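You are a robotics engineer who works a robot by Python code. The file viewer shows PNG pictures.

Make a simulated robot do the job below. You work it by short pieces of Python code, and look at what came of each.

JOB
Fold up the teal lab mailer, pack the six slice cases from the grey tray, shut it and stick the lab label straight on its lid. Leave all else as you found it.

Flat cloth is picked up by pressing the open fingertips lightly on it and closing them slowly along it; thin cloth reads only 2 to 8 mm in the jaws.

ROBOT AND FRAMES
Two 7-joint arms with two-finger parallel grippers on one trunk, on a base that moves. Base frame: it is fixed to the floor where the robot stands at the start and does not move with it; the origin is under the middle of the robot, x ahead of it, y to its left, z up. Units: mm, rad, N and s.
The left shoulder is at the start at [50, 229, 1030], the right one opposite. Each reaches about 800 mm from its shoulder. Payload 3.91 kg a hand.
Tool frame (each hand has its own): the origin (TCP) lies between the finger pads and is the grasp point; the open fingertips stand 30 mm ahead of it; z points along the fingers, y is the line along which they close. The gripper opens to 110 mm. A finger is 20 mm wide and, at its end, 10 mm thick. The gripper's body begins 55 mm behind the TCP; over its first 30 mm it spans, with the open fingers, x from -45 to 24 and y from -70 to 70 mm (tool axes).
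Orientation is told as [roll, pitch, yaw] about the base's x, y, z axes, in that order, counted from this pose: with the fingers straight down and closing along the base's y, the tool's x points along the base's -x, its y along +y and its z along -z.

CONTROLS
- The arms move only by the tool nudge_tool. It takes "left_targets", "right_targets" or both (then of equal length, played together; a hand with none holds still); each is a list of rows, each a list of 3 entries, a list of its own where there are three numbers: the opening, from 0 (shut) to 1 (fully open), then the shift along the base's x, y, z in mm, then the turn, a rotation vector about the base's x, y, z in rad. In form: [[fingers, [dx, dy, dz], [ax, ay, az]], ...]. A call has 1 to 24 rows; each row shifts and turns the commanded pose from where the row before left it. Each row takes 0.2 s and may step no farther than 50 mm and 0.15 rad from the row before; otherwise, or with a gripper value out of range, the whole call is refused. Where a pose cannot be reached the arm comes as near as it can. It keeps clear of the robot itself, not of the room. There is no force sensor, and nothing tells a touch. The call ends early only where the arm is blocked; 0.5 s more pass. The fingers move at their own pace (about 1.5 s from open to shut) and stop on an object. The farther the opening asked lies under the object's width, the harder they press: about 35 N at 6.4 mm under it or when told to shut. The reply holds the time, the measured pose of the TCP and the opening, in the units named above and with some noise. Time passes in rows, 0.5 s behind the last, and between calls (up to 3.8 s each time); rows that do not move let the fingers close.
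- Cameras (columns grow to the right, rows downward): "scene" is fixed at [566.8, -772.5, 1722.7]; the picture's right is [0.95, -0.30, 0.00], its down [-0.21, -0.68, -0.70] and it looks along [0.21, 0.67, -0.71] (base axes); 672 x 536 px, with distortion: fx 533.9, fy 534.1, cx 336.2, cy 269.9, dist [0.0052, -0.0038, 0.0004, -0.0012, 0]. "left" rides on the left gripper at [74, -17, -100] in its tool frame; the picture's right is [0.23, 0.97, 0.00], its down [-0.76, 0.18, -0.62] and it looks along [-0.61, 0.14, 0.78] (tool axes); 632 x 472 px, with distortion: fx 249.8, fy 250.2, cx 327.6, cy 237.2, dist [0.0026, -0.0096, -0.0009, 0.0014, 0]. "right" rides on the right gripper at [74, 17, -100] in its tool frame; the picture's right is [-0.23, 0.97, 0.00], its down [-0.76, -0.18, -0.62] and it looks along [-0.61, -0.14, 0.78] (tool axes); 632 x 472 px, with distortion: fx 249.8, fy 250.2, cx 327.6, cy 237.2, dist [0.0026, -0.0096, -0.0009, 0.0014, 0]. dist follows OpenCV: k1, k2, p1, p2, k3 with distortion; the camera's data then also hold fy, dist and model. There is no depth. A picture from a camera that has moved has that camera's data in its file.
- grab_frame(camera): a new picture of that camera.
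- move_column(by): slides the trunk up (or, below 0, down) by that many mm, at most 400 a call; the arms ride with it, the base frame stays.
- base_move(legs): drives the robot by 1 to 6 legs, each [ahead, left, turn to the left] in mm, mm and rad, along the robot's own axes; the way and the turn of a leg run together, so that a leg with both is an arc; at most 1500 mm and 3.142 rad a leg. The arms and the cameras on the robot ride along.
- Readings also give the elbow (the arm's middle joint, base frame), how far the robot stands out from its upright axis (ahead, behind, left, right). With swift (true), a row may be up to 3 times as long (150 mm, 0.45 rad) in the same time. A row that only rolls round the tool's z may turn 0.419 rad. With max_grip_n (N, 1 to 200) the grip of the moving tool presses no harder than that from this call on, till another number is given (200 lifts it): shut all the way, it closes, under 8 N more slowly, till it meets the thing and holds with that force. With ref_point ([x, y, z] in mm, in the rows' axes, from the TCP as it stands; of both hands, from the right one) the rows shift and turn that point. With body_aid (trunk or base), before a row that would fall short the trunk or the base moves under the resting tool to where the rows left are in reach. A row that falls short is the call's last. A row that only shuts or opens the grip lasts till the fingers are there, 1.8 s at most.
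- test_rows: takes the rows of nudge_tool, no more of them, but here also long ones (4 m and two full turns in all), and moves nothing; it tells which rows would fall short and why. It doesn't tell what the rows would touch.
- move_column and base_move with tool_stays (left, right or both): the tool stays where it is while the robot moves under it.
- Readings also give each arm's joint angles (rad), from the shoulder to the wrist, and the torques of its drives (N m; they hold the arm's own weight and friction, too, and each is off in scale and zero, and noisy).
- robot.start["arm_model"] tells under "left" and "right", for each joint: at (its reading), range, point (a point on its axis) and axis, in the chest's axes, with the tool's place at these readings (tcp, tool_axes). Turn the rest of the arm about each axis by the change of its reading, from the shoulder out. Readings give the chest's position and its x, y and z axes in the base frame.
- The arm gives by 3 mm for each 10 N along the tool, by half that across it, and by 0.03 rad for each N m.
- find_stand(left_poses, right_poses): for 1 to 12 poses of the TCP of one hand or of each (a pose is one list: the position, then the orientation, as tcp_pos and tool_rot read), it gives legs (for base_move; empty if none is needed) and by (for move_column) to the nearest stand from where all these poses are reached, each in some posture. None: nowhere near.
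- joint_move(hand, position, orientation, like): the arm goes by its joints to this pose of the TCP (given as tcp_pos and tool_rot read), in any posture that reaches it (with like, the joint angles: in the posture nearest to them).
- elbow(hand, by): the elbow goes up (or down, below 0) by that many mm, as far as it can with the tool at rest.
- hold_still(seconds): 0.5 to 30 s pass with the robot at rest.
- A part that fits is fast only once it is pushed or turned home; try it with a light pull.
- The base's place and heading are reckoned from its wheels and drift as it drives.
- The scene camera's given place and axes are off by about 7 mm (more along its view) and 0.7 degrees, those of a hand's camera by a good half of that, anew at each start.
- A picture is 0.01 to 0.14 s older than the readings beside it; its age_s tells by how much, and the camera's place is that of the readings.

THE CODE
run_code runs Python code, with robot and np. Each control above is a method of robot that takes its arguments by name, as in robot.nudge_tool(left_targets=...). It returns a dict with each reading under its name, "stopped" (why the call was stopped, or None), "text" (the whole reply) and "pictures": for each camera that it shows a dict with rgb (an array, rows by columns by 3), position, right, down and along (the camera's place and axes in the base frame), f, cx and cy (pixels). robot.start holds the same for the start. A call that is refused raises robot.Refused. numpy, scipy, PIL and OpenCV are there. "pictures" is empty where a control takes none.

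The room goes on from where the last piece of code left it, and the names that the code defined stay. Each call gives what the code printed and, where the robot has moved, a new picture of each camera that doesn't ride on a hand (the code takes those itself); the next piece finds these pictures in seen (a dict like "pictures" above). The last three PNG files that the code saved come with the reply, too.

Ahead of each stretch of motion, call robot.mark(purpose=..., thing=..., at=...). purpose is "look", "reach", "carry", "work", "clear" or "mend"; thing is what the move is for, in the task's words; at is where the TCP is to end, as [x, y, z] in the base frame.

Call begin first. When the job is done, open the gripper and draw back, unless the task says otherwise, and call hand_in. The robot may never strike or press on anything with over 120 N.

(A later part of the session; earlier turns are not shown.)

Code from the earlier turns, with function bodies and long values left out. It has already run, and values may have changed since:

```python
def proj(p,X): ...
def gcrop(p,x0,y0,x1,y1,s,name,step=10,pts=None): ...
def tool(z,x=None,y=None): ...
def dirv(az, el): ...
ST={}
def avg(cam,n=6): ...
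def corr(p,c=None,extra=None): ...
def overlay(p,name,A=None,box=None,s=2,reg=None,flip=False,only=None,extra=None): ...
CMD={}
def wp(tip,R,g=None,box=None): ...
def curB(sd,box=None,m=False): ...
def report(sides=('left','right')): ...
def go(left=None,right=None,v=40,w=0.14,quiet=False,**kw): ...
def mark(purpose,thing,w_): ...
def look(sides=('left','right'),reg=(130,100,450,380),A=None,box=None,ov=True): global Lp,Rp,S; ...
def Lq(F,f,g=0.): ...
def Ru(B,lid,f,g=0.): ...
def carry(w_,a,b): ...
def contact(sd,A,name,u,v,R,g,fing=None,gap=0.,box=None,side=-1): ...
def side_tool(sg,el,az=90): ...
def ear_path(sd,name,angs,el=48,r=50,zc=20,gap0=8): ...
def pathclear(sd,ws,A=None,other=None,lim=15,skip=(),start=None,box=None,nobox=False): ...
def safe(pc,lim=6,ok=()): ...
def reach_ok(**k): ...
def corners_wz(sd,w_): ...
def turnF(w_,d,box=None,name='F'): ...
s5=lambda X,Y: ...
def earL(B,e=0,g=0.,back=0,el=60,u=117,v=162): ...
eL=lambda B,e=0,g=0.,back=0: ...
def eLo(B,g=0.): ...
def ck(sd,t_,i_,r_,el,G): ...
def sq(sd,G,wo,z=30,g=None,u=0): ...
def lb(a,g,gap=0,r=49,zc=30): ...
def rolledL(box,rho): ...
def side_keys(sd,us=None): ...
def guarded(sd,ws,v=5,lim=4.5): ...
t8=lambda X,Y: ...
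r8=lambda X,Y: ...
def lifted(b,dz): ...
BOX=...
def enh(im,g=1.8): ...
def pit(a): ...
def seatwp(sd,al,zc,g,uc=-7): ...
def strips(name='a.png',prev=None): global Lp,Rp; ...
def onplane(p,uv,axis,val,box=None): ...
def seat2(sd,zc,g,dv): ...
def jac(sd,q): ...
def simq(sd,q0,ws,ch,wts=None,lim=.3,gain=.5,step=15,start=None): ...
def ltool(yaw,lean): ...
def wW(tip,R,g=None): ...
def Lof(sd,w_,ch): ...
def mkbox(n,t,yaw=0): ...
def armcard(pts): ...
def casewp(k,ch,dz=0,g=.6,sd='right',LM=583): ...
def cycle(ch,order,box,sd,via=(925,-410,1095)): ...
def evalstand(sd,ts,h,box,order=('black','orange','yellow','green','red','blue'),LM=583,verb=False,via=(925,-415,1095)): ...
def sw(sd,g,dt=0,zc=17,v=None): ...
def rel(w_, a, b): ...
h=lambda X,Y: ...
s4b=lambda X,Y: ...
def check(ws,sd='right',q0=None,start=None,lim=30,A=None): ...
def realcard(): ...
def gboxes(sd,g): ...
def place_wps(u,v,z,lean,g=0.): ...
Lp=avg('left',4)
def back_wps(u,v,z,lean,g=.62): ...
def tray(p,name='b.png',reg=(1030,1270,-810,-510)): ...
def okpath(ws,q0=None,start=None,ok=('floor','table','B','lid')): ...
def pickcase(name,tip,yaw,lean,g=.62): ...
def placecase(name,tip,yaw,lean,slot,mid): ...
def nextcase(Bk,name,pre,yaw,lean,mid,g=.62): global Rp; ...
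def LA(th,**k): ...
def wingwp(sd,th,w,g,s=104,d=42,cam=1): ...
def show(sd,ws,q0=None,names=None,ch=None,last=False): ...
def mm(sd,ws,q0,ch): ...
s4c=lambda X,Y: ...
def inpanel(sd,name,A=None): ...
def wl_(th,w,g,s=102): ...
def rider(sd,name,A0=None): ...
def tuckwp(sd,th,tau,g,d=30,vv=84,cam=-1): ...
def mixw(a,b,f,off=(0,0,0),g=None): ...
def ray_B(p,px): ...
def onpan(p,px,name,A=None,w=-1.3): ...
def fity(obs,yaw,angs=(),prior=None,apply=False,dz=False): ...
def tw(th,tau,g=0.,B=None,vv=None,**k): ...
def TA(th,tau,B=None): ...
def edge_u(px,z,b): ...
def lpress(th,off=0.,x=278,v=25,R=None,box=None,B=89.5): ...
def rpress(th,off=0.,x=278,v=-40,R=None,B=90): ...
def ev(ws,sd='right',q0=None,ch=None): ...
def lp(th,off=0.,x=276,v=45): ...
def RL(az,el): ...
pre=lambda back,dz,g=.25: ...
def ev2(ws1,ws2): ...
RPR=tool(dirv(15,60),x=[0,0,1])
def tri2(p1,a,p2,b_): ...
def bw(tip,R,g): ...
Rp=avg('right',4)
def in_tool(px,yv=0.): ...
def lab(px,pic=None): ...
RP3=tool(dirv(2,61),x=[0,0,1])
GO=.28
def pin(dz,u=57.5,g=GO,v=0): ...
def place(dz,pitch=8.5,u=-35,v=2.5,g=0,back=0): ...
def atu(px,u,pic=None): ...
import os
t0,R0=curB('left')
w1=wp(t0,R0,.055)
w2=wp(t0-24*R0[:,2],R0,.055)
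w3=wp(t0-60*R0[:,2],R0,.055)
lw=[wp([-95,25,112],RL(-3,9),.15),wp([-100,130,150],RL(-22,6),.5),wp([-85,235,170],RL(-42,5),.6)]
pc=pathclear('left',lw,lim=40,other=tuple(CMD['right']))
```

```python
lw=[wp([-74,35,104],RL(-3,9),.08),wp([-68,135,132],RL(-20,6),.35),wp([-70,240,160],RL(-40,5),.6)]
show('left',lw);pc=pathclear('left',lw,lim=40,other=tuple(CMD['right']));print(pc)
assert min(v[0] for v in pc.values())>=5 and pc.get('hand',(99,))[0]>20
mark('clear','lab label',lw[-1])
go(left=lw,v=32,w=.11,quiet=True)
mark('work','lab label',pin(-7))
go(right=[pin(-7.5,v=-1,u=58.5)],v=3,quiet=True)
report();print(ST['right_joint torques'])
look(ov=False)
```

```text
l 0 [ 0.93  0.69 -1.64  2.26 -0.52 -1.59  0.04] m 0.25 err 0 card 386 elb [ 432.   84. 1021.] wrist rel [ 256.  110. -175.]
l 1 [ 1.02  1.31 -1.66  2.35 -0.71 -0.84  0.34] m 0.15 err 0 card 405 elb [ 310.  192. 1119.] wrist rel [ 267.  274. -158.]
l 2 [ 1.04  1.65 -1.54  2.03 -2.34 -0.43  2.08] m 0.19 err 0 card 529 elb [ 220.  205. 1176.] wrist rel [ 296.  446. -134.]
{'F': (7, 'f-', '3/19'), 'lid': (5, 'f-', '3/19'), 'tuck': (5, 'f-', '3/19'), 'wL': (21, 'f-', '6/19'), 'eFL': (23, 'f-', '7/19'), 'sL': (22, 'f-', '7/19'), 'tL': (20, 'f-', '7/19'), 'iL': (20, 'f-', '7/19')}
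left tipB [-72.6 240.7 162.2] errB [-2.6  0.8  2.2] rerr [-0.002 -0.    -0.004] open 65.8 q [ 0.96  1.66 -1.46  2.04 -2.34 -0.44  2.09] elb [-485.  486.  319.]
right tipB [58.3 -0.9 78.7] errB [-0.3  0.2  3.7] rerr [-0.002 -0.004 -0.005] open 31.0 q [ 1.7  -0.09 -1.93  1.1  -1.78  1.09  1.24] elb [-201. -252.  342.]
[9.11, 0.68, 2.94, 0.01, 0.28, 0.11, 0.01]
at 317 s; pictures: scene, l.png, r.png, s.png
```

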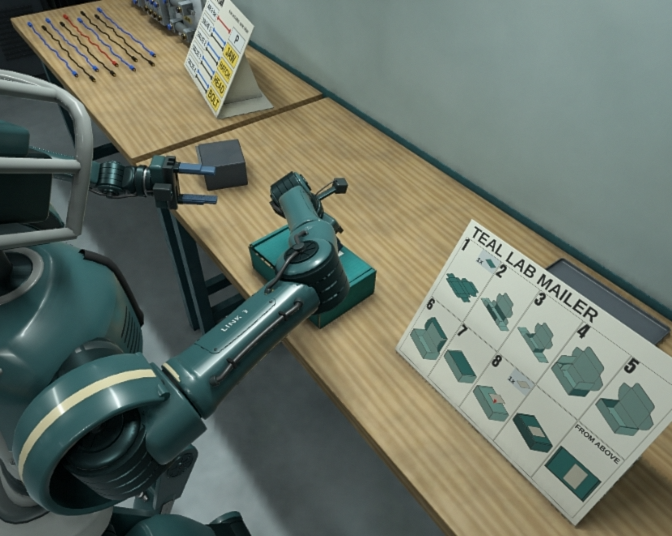

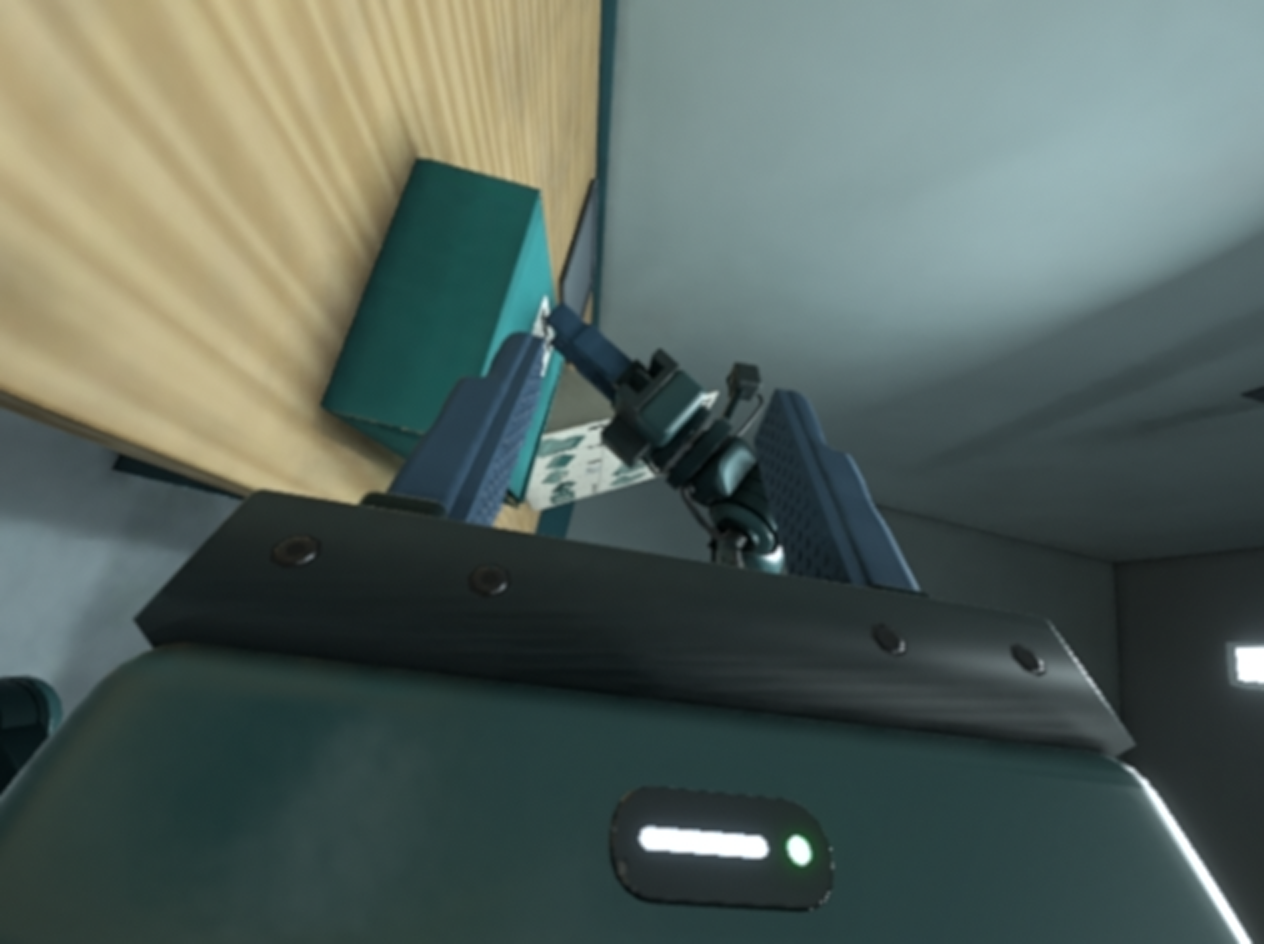

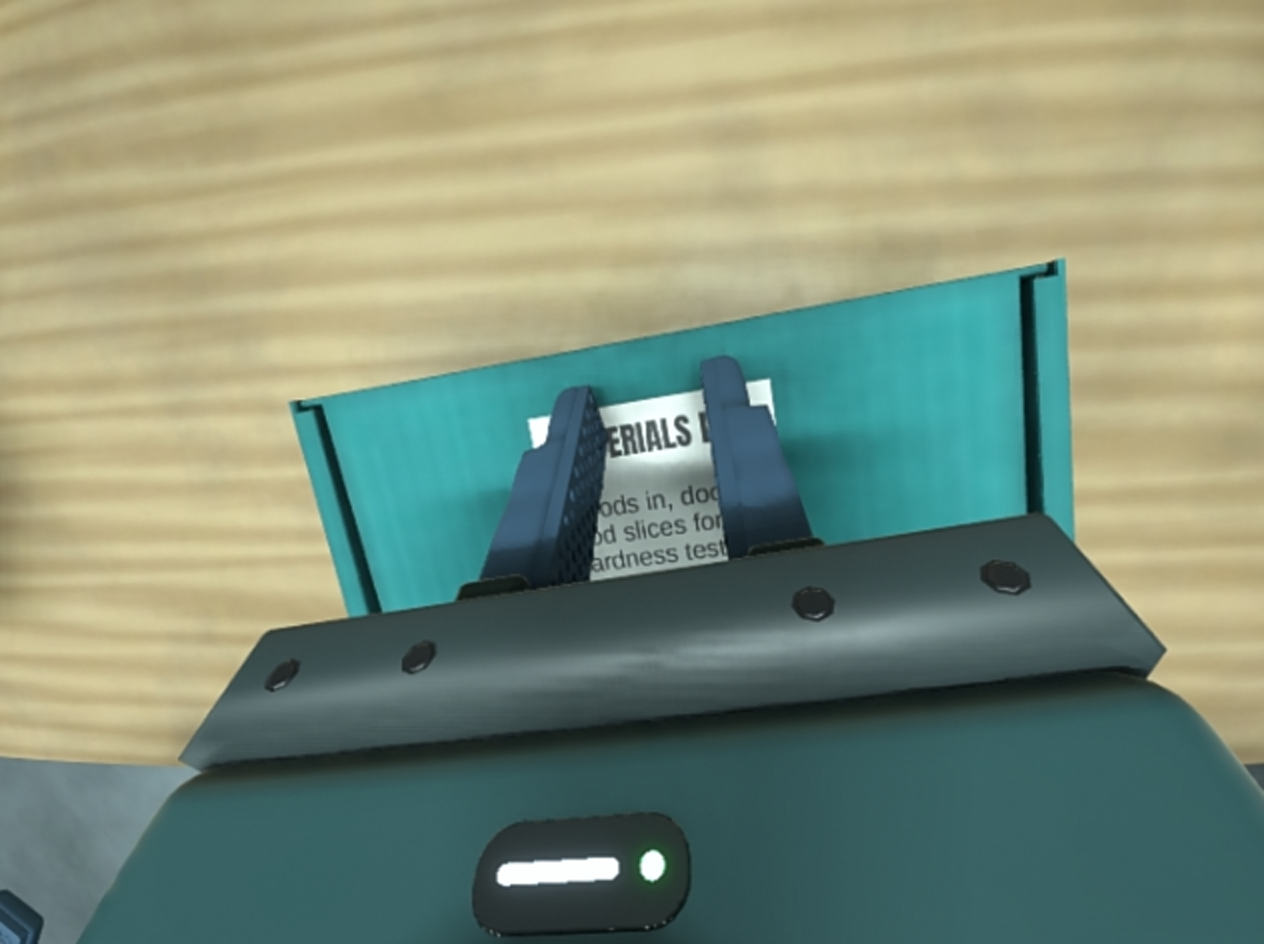

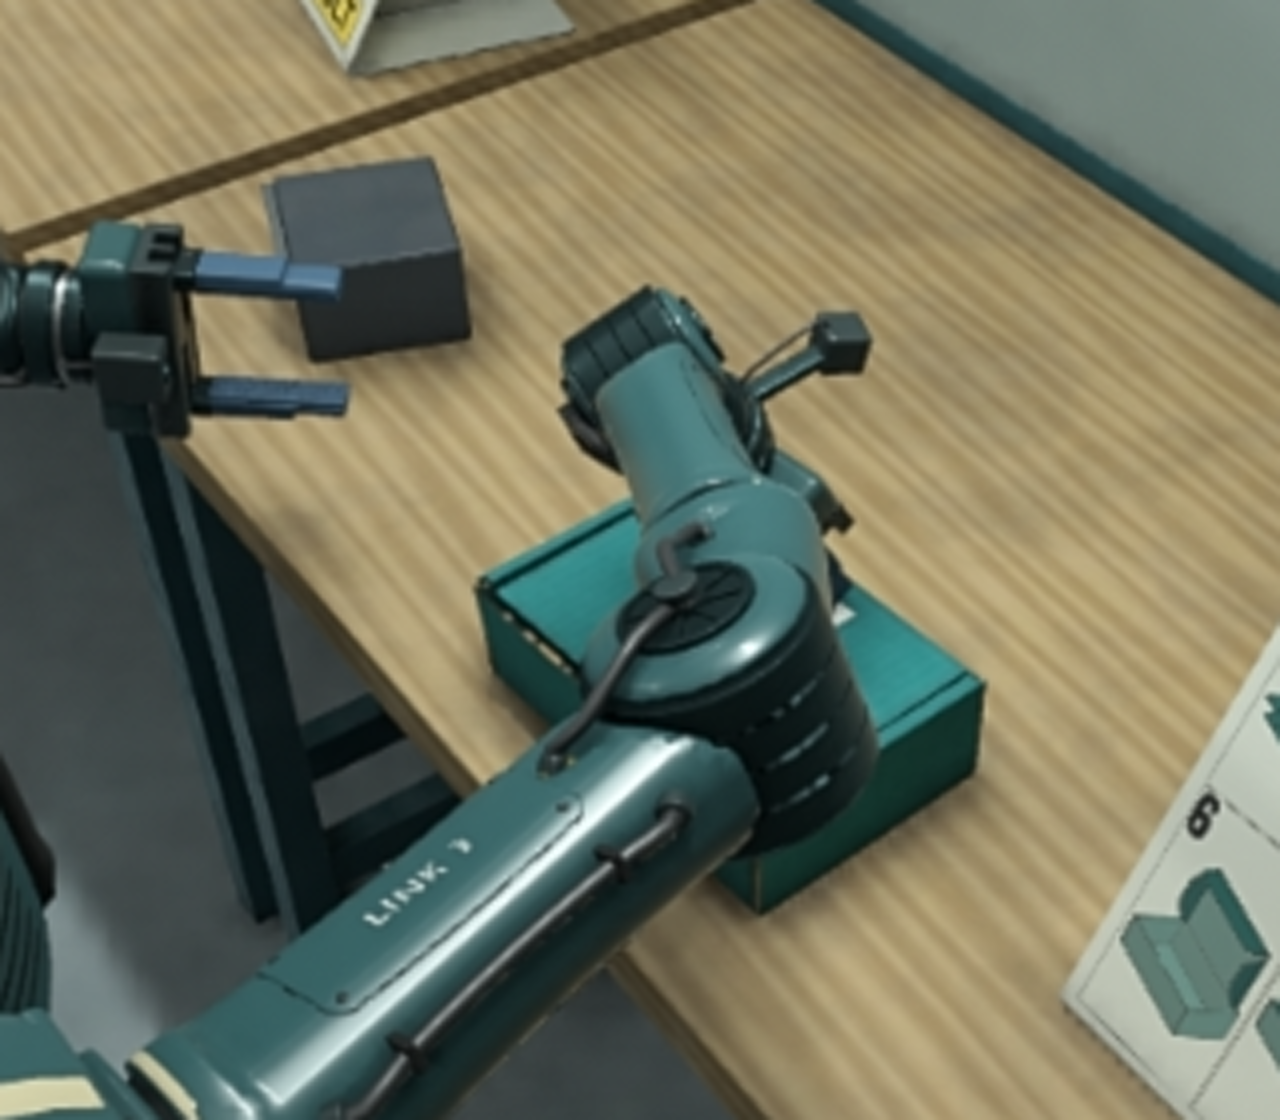

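```python
mark('work','lab label',pin(-9,u=9))
go(right=[pin(5,v=-1,u=57),pin(7,v=-1,u=30),pin(3,v=-1,u=9)],v=14,quiet=True)
report(('right',));T0=ST['right_joint torques'];print(T0)
go(right=[pin(-9.5,v=-1,u=9)],v=4,quiet=True)
report(('right',));print(ST['right_joint torques'])
look(ov=False);gcrop(Lp,150,60,330,270,4,'l.png')
```

```text
right tipB [ 8.6  0.3 85. ] errB [-0.3  1.6 -0.4] rerr [-0.009  0.001 -0.006] open 31.0 q [ 1.76 -0.02 -1.94  1.35 -1.82  1.14  1.42] elb [-203. -266.  364.]
[12.79, 1.24, 6.14, -1.58, -0.45, -0.04, -0.17]
right tipB [ 8.5  0.2 77.8] errB [-0.6  1.4  4.8] rerr [-0.004 -0.004 -0.004] open 31.0 q [ 1.75 -0.03 -1.94  1.35 -1.84  1.13  1.44] elb [-207. -268.  359.]
[8.05, 0.11, 2.6, 0.43, 0.19, -0.31, 0.03]
at 320 s; pictures: scene, r.png, s.png, l.png
```

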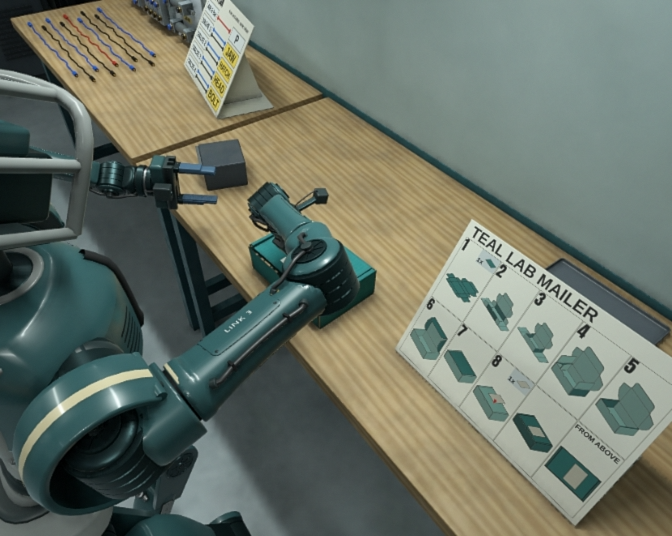

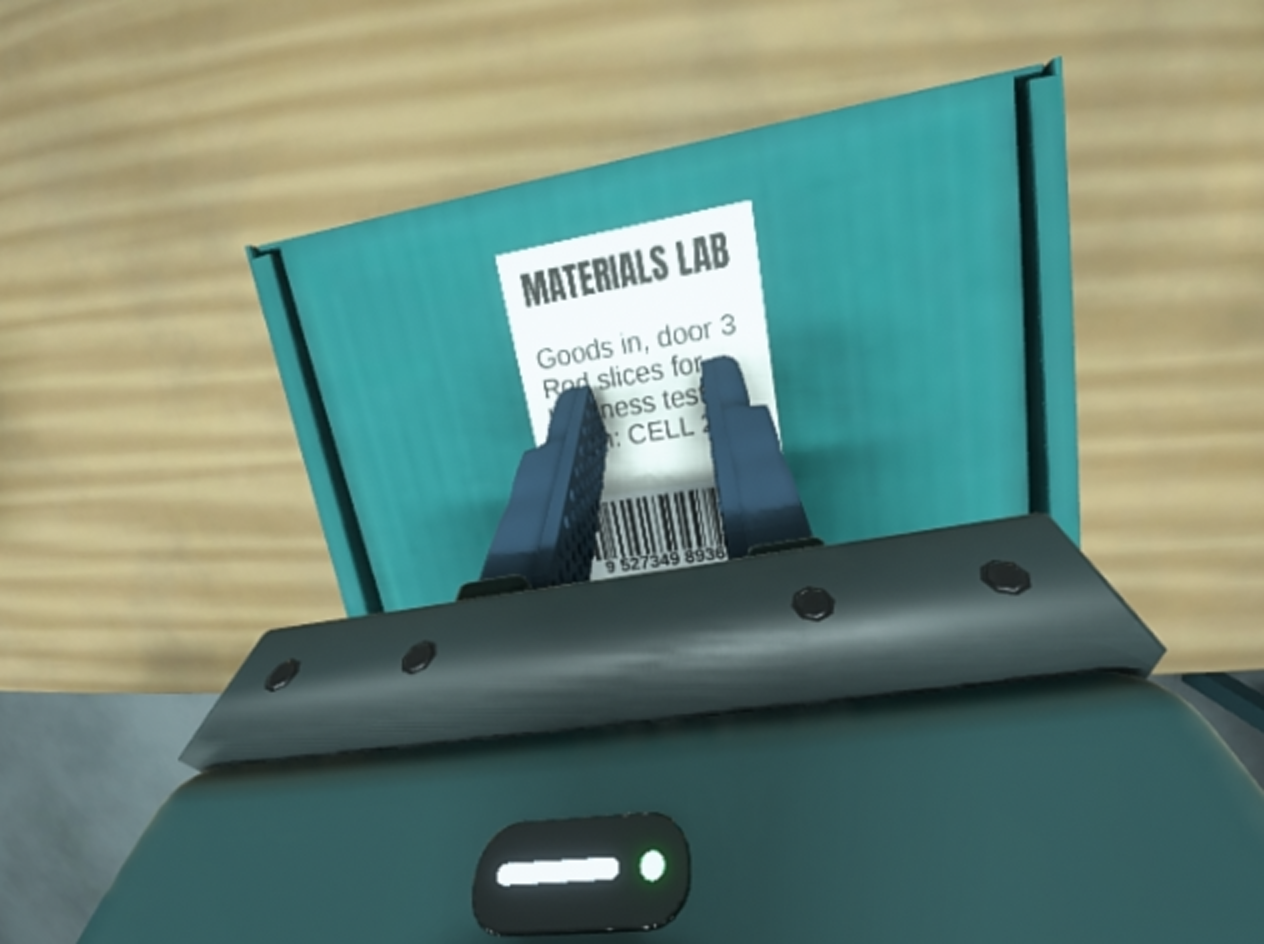

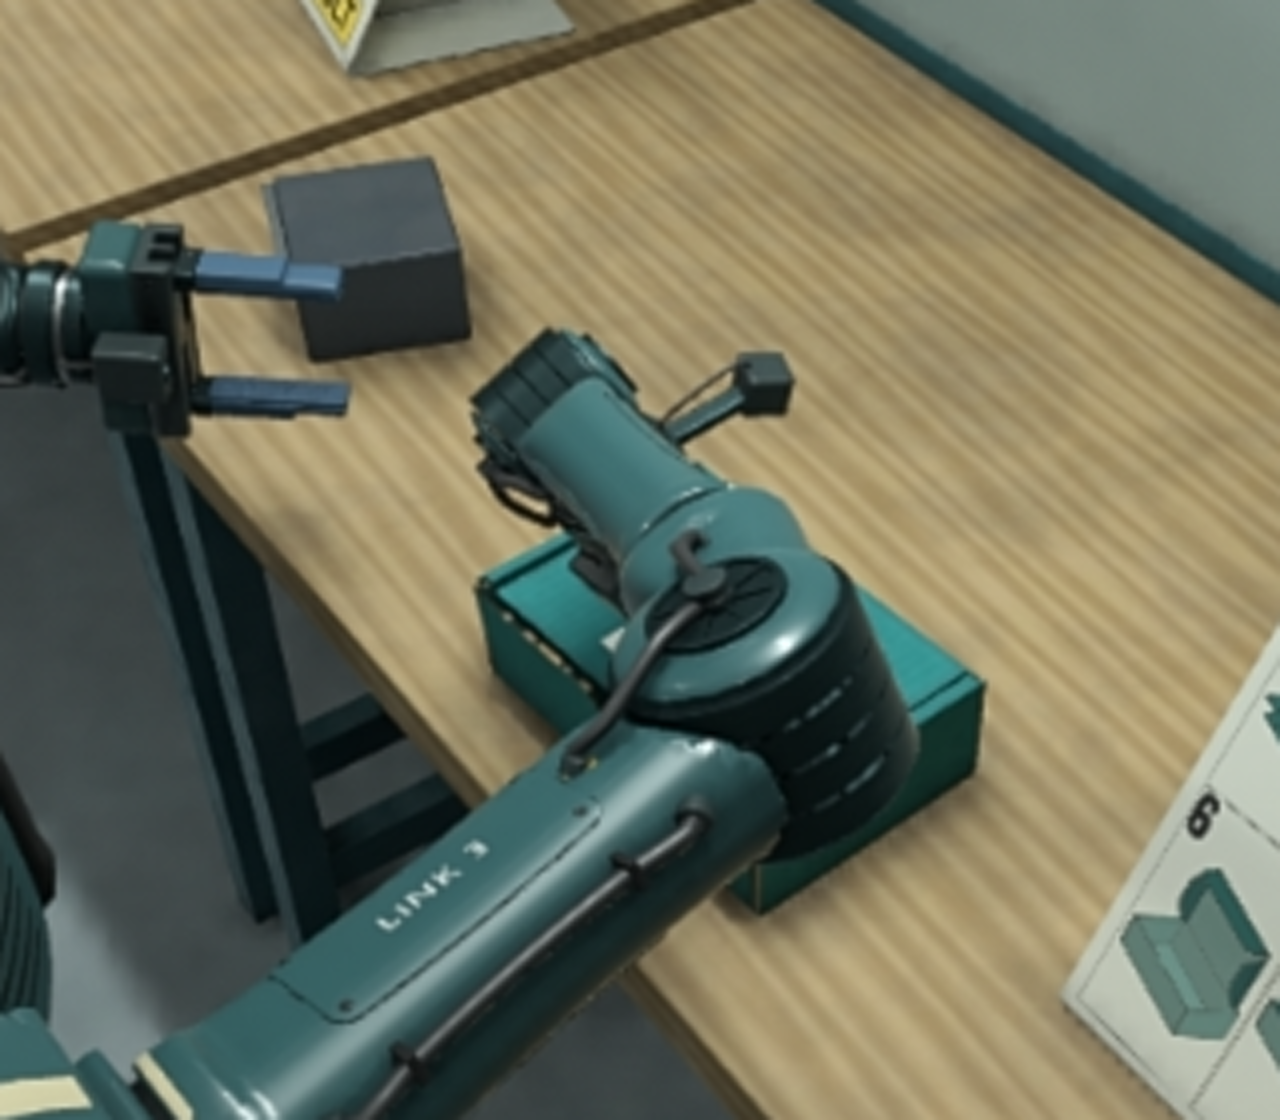

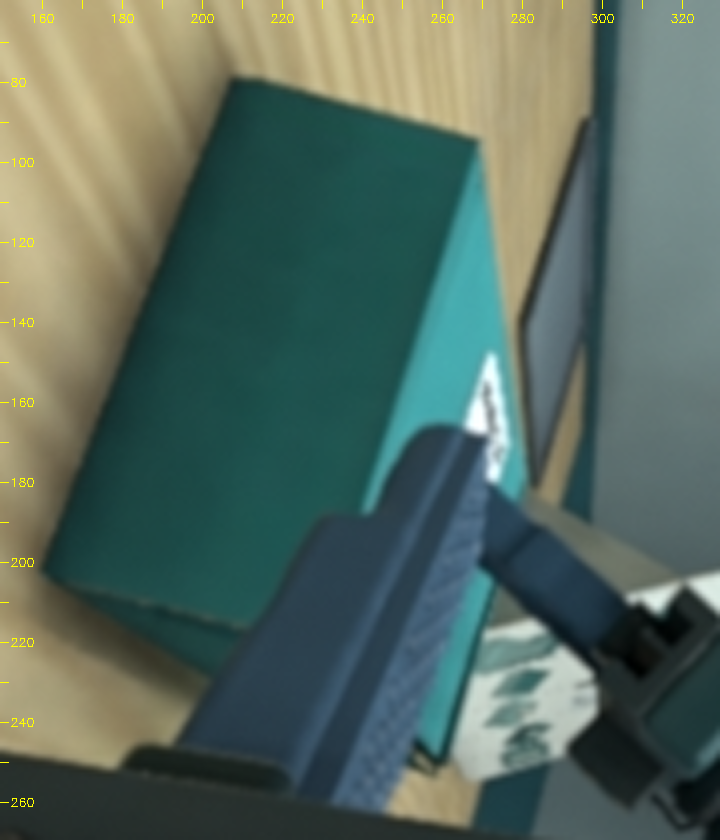

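```python
mark('work','lab label',pin(-9,u=-35))
go(right=[pin(4,v=-1,u=8),pin(6,v=-1,u=-15),pin(2,v=-1,u=-35)],v=14,quiet=True)
report(('right',));print(ST['right_joint torques'])
go(right=[pin(-9.5,v=-1,u=-35)],v=4,quiet=True)
report(('right',));print(ST['right_joint torques'])
Ra=avg('right',3)
go(right=[pin(-6,v=-1,u=-35),pin(-6,v=-1,u=-28)],v=3,quiet=True)
report(('right',));print(ST['right_joint torques'])
Rb=avg('right',3)
overlay(Ra,'a.png',only=[]);overlay(Rb,'b.png',only=[])
```

```text
right tipB [-35.7   0.8  83.4] errB [-0.7  2.1 -1. ] rerr [-0.008  0.002 -0.006] open 30.8 q [ 1.81  0.   -1.95  1.55 -1.85  1.17  1.58] elb [-204. -278.  378.]
[11.5, 1.23, 5.6, -1.58, -0.51, 0.05, -0.02]
right tipB [-35.5  -0.1  75.6] errB [-0.6  1.1  2.6] rerr [-0.004 -0.002 -0.005] open 30.9 q [ 1.79 -0.   -1.96  1.54 -1.87  1.16  1.6 ] elb [-201. -278.  372.]
[8.71, 1.08, 3.86, 0.09, 0.05, -0.11, 0.09]
right tipB [-29.5   0.5  76.4] errB [-1.5  1.7 -0. ] rerr [-0.005  0.002 -0.003] open 31.1 q [ 1.79 -0.   -1.96  1.52 -1.86  1.16  1.57] elb [-204. -277.  371.]
[11.35, 2.89, 5.16, -1.1, -0.69, 0.1, -0.08]
at 323 s; pictures: scene, a.png, b.png
```

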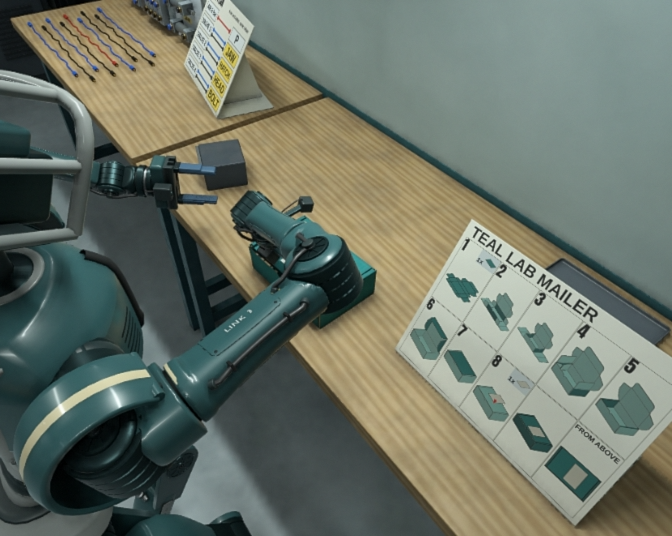

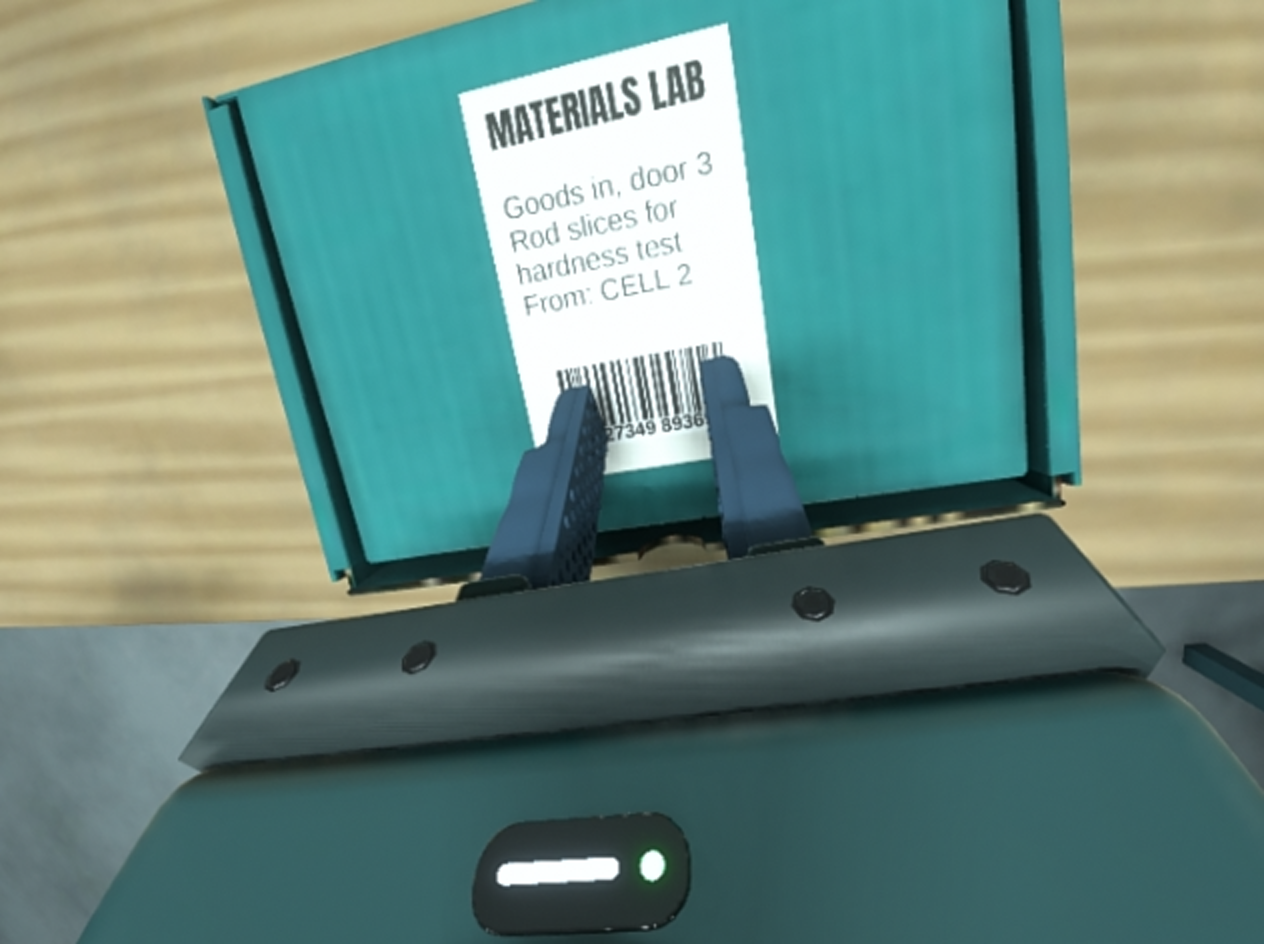

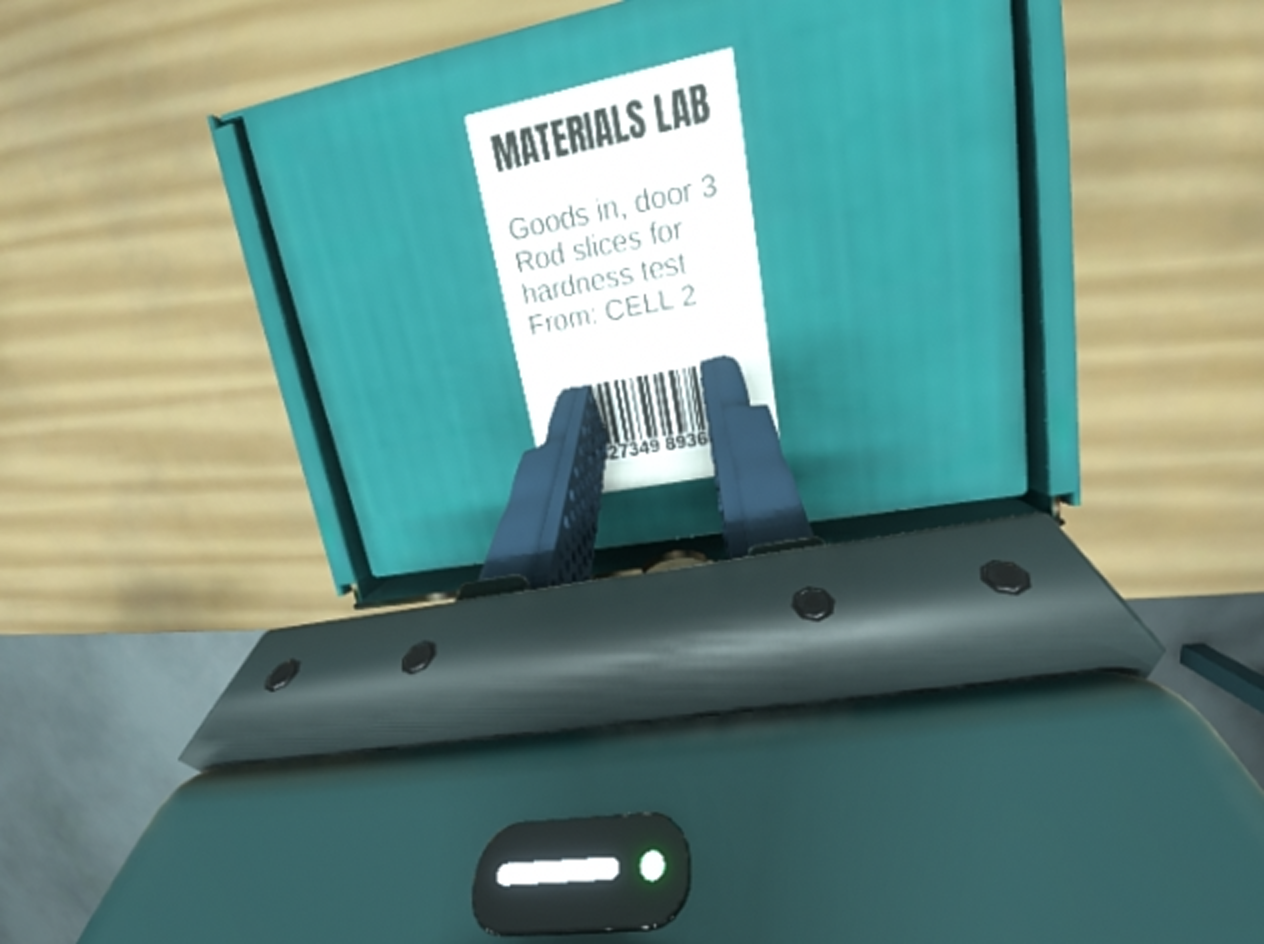

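```python
go(right=[pin(-8.3,v=-1,u=-27),pin(-8.3,v=-1,u=-20)],v=3,quiet=True)
report(('right',));print(ST['right_joint torques'])
Rc_=avg('right',3);overlay(Rc_,'b.png',only=[])
for p_,nm in ((Ra,'t1.png'),(Rc_,'t2.png')):
    pass
def lidview(p_,z=74.0,s=3):
    "rectified view of the lid plane in the box frame"
    import cv2
    us=np.arange(100,-100,-1/s);vs=np.arange(140,-140,-1/s);U,V=np.meshgrid(us,vs,indexing='ij')
    X=np.c_[U.ravel(),V.ravel(),np.full(U.size,z)]@BOX['R'].T+BOX['p']
    px=proj(corr(p_),X).astype(np.float32).reshape(*U.shape,2)
    return cv2.remap(np.asarray(p_['rgb']).astype(np.uint8),px[...,0],px[...,1],cv2.INTER_CUBIC)
from PIL import Image
Image.fromarray(np.hstack([lidview(Ra),lidview(Rc_)])).save('a.png')
```

```text
right tipB [-23.5   0.7  76.4] errB [-3.3  1.9  2.3] rerr [-0.004  0.005 -0.005] open 31.1 q [ 1.78 -0.   -1.96  1.49 -1.85  1.15  1.54] elb [-204. -275.  371.]
[9.77, 2.64, 3.73, -1.79, -0.6, 0.03, -0.05]
at 324 s; pictures: scene, b.png, a.png
```

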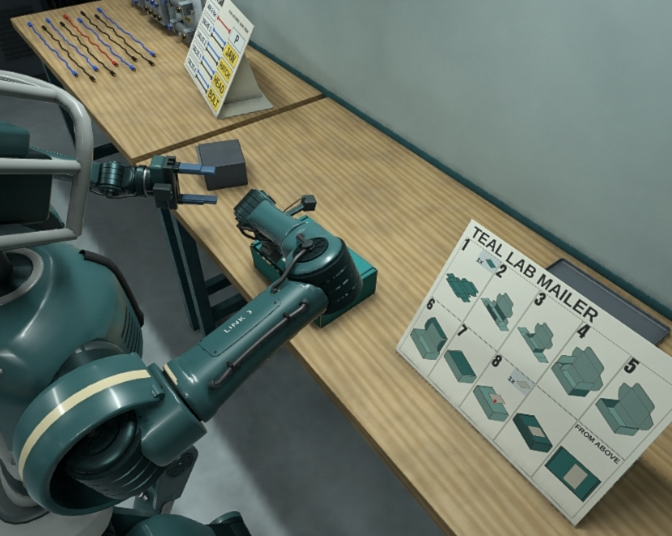

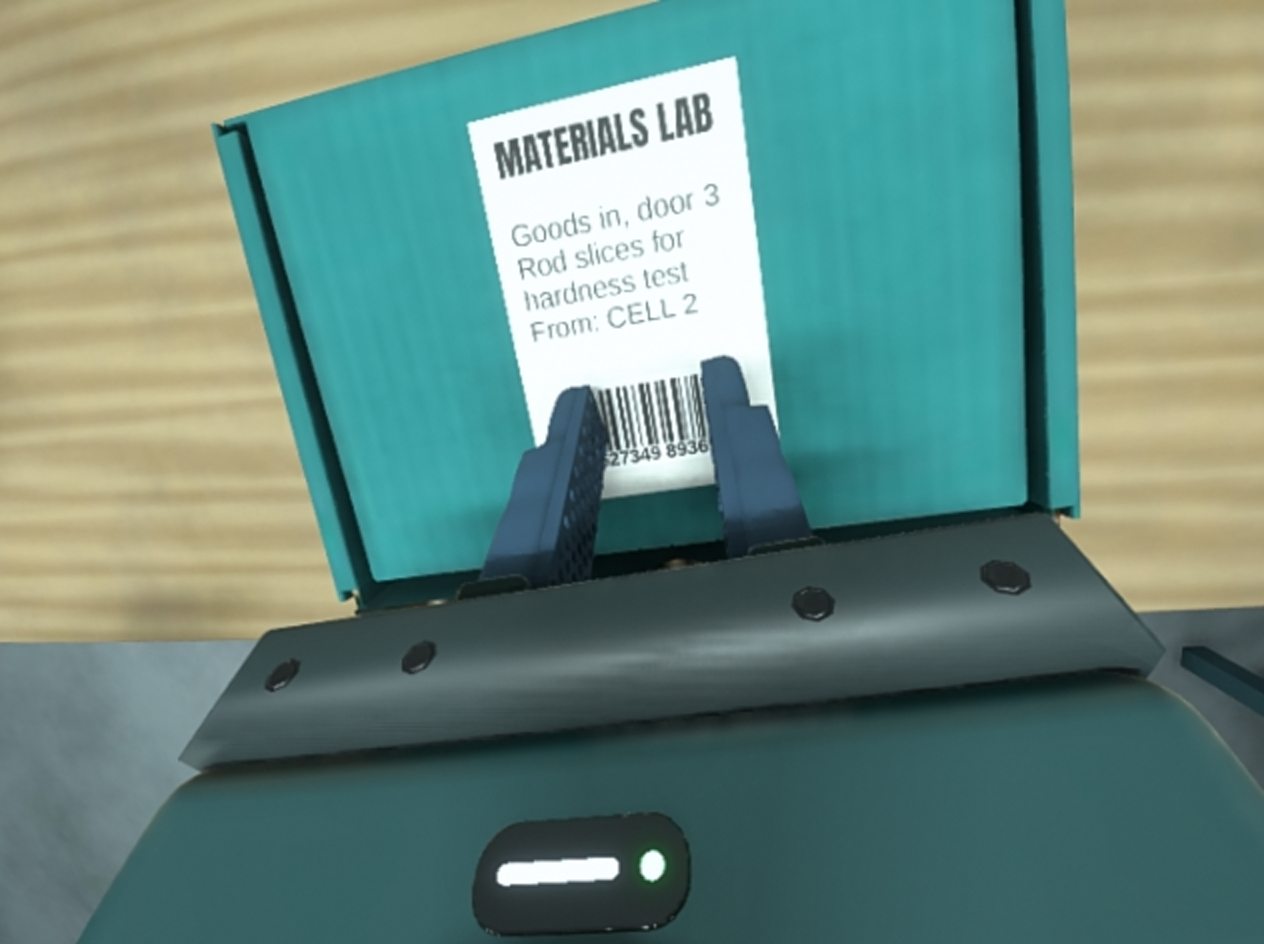

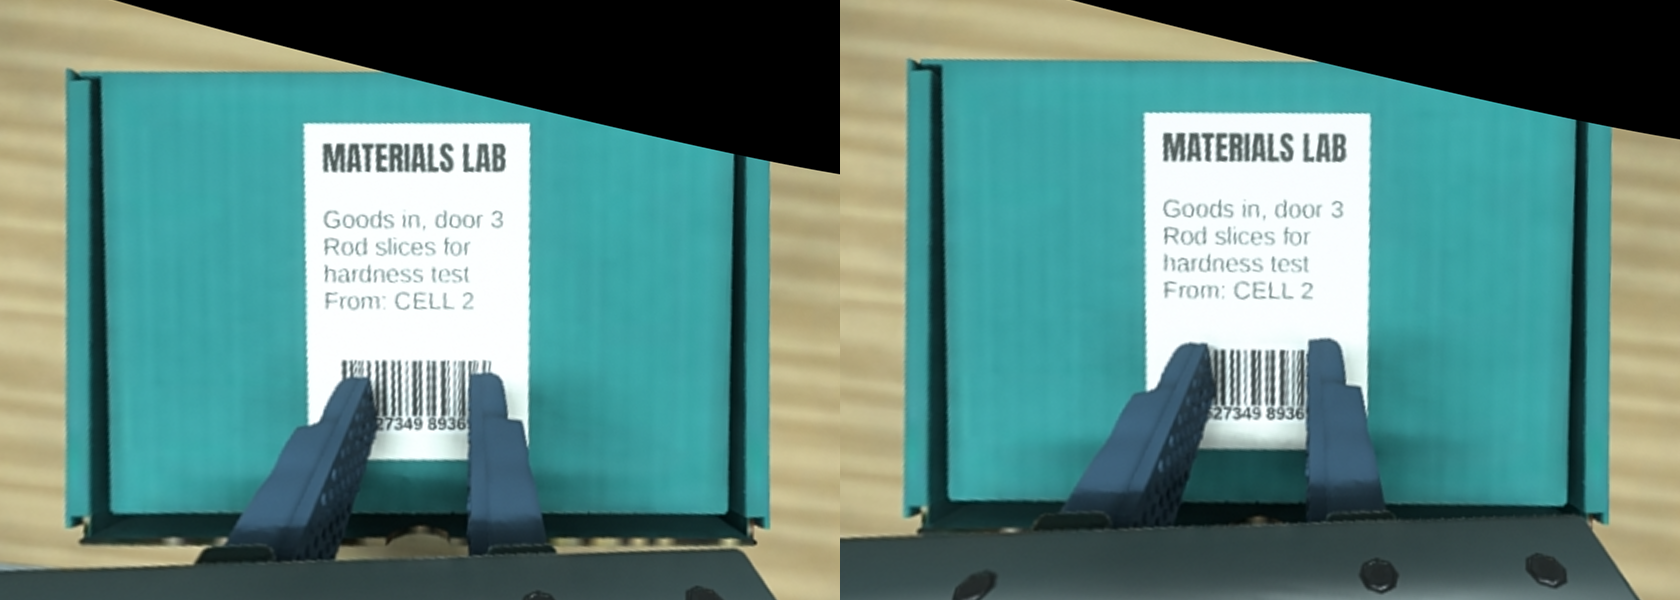

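```python
t0,R0=curB('right',m=True)
rw=[wp([t0[0]+1,-1,96],RP3,GO),wp([-35,-60,150],tool(dirv(8,61),x=[0,0,1]),.5),wp([-55,-140,195],RPR,.6)]
show('right',rw);print(pathclear('right',rw[1:],start=rw[0],lim=90));print(reach_ok(right=rw))
```

```text
r 0 [ 1.82  0.01 -1.93  1.51 -1.82  1.17  1.52] m 0.42 err 0 card 294 elb [ 559. -535. 1238.] wrist rel [420.  64. -22.]
r 1 [ 1.93  0.26 -1.88  1.73 -1.76  1.17  1.37] m 0.48 err 0 card 291 elb [ 547. -610. 1272.] wrist rel [411.  -6.  32.]
r 2 [ 2.03  0.57 -1.86  1.95 -1.69  1.15  1.13] m 0.56 err 0 card 286 elb [ 508. -704. 1286.] wrist rel [ 394. -101.   75.]
{'F': (55, 'f-', '0/13'), 'lid': (26, 'f-', '0/13'), 'tuck': (46, 'f-', '0/13'), 'wL': (85, 'f-', '0/13'), 'wR': (59, 'f+', '2/13'), 'eFR': (66, 'f+', '2/13'), 'sR': (67, 'f+', '2/13'), 'tR': (63, 'f+', '2/13'), 'iR': (63, 'f+', '2/13')}
every row is in reach
True
at 324 s; pictures: scene
```

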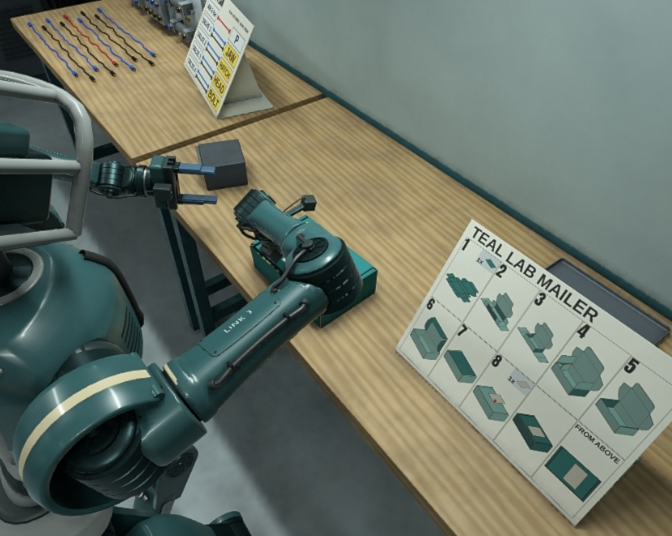

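```python
rw=[rw[0],rw[1],wp([-70,-190,205],RPR,.7)]
show('right',rw,last=True);pc=pathclear('right',rw[1:],start=rw[0],lim=90);print(pc)
assert pc.get('card',(99,))[0]>50
mark('clear','mailer with its label',rw[-1])
go(right=rw,v=32,quiet=True)
report();look(ov=False)
Image.fromarray(lidview(Rp,s=4)).save('s.png')
```

```text
r 2 [ 2.08  0.75 -1.87  2.05 -1.67  1.16  1.05] m 0.46 err 0 card 285 elb [ 478. -750. 1282.] wrist rel [ 381. -151.   85.]
{'F': (55, 'f-', '0/16'), 'lid': (26, 'f-', '0/16'), 'tuck': (46, 'f-', '0/16'), 'wL': (85, 'f-', '0/16'), 'wR': (59, 'f+', '2/16'), 'eFR': (66, 'f+', '2/16'), 'sR': (67, 'f+', '2/16'), 'tR': (63, 'f+', '2/16'), 'iR': (63, 'f+', '2/16')}
left tipB [-70.9 241.  161.1] errB [-0.8  1.1  1.1] rerr [-0.     0.001 -0.004] open 65.8 q [ 0.96  1.66 -1.46  2.04 -2.34 -0.44  2.09] elb [-485.  486.  319.]
right tipB [ -70.5 -188.1  204.6] errB [-0.5  2.2 -0.4] rerr [-0.006  0.002 -0.006] open 77.0 q [ 2.08  0.74 -1.87  2.06 -1.67  1.17  1.06] elb [-304. -484.  424.]
at 327 s; pictures: scene, l.png, r.png, s.png
```

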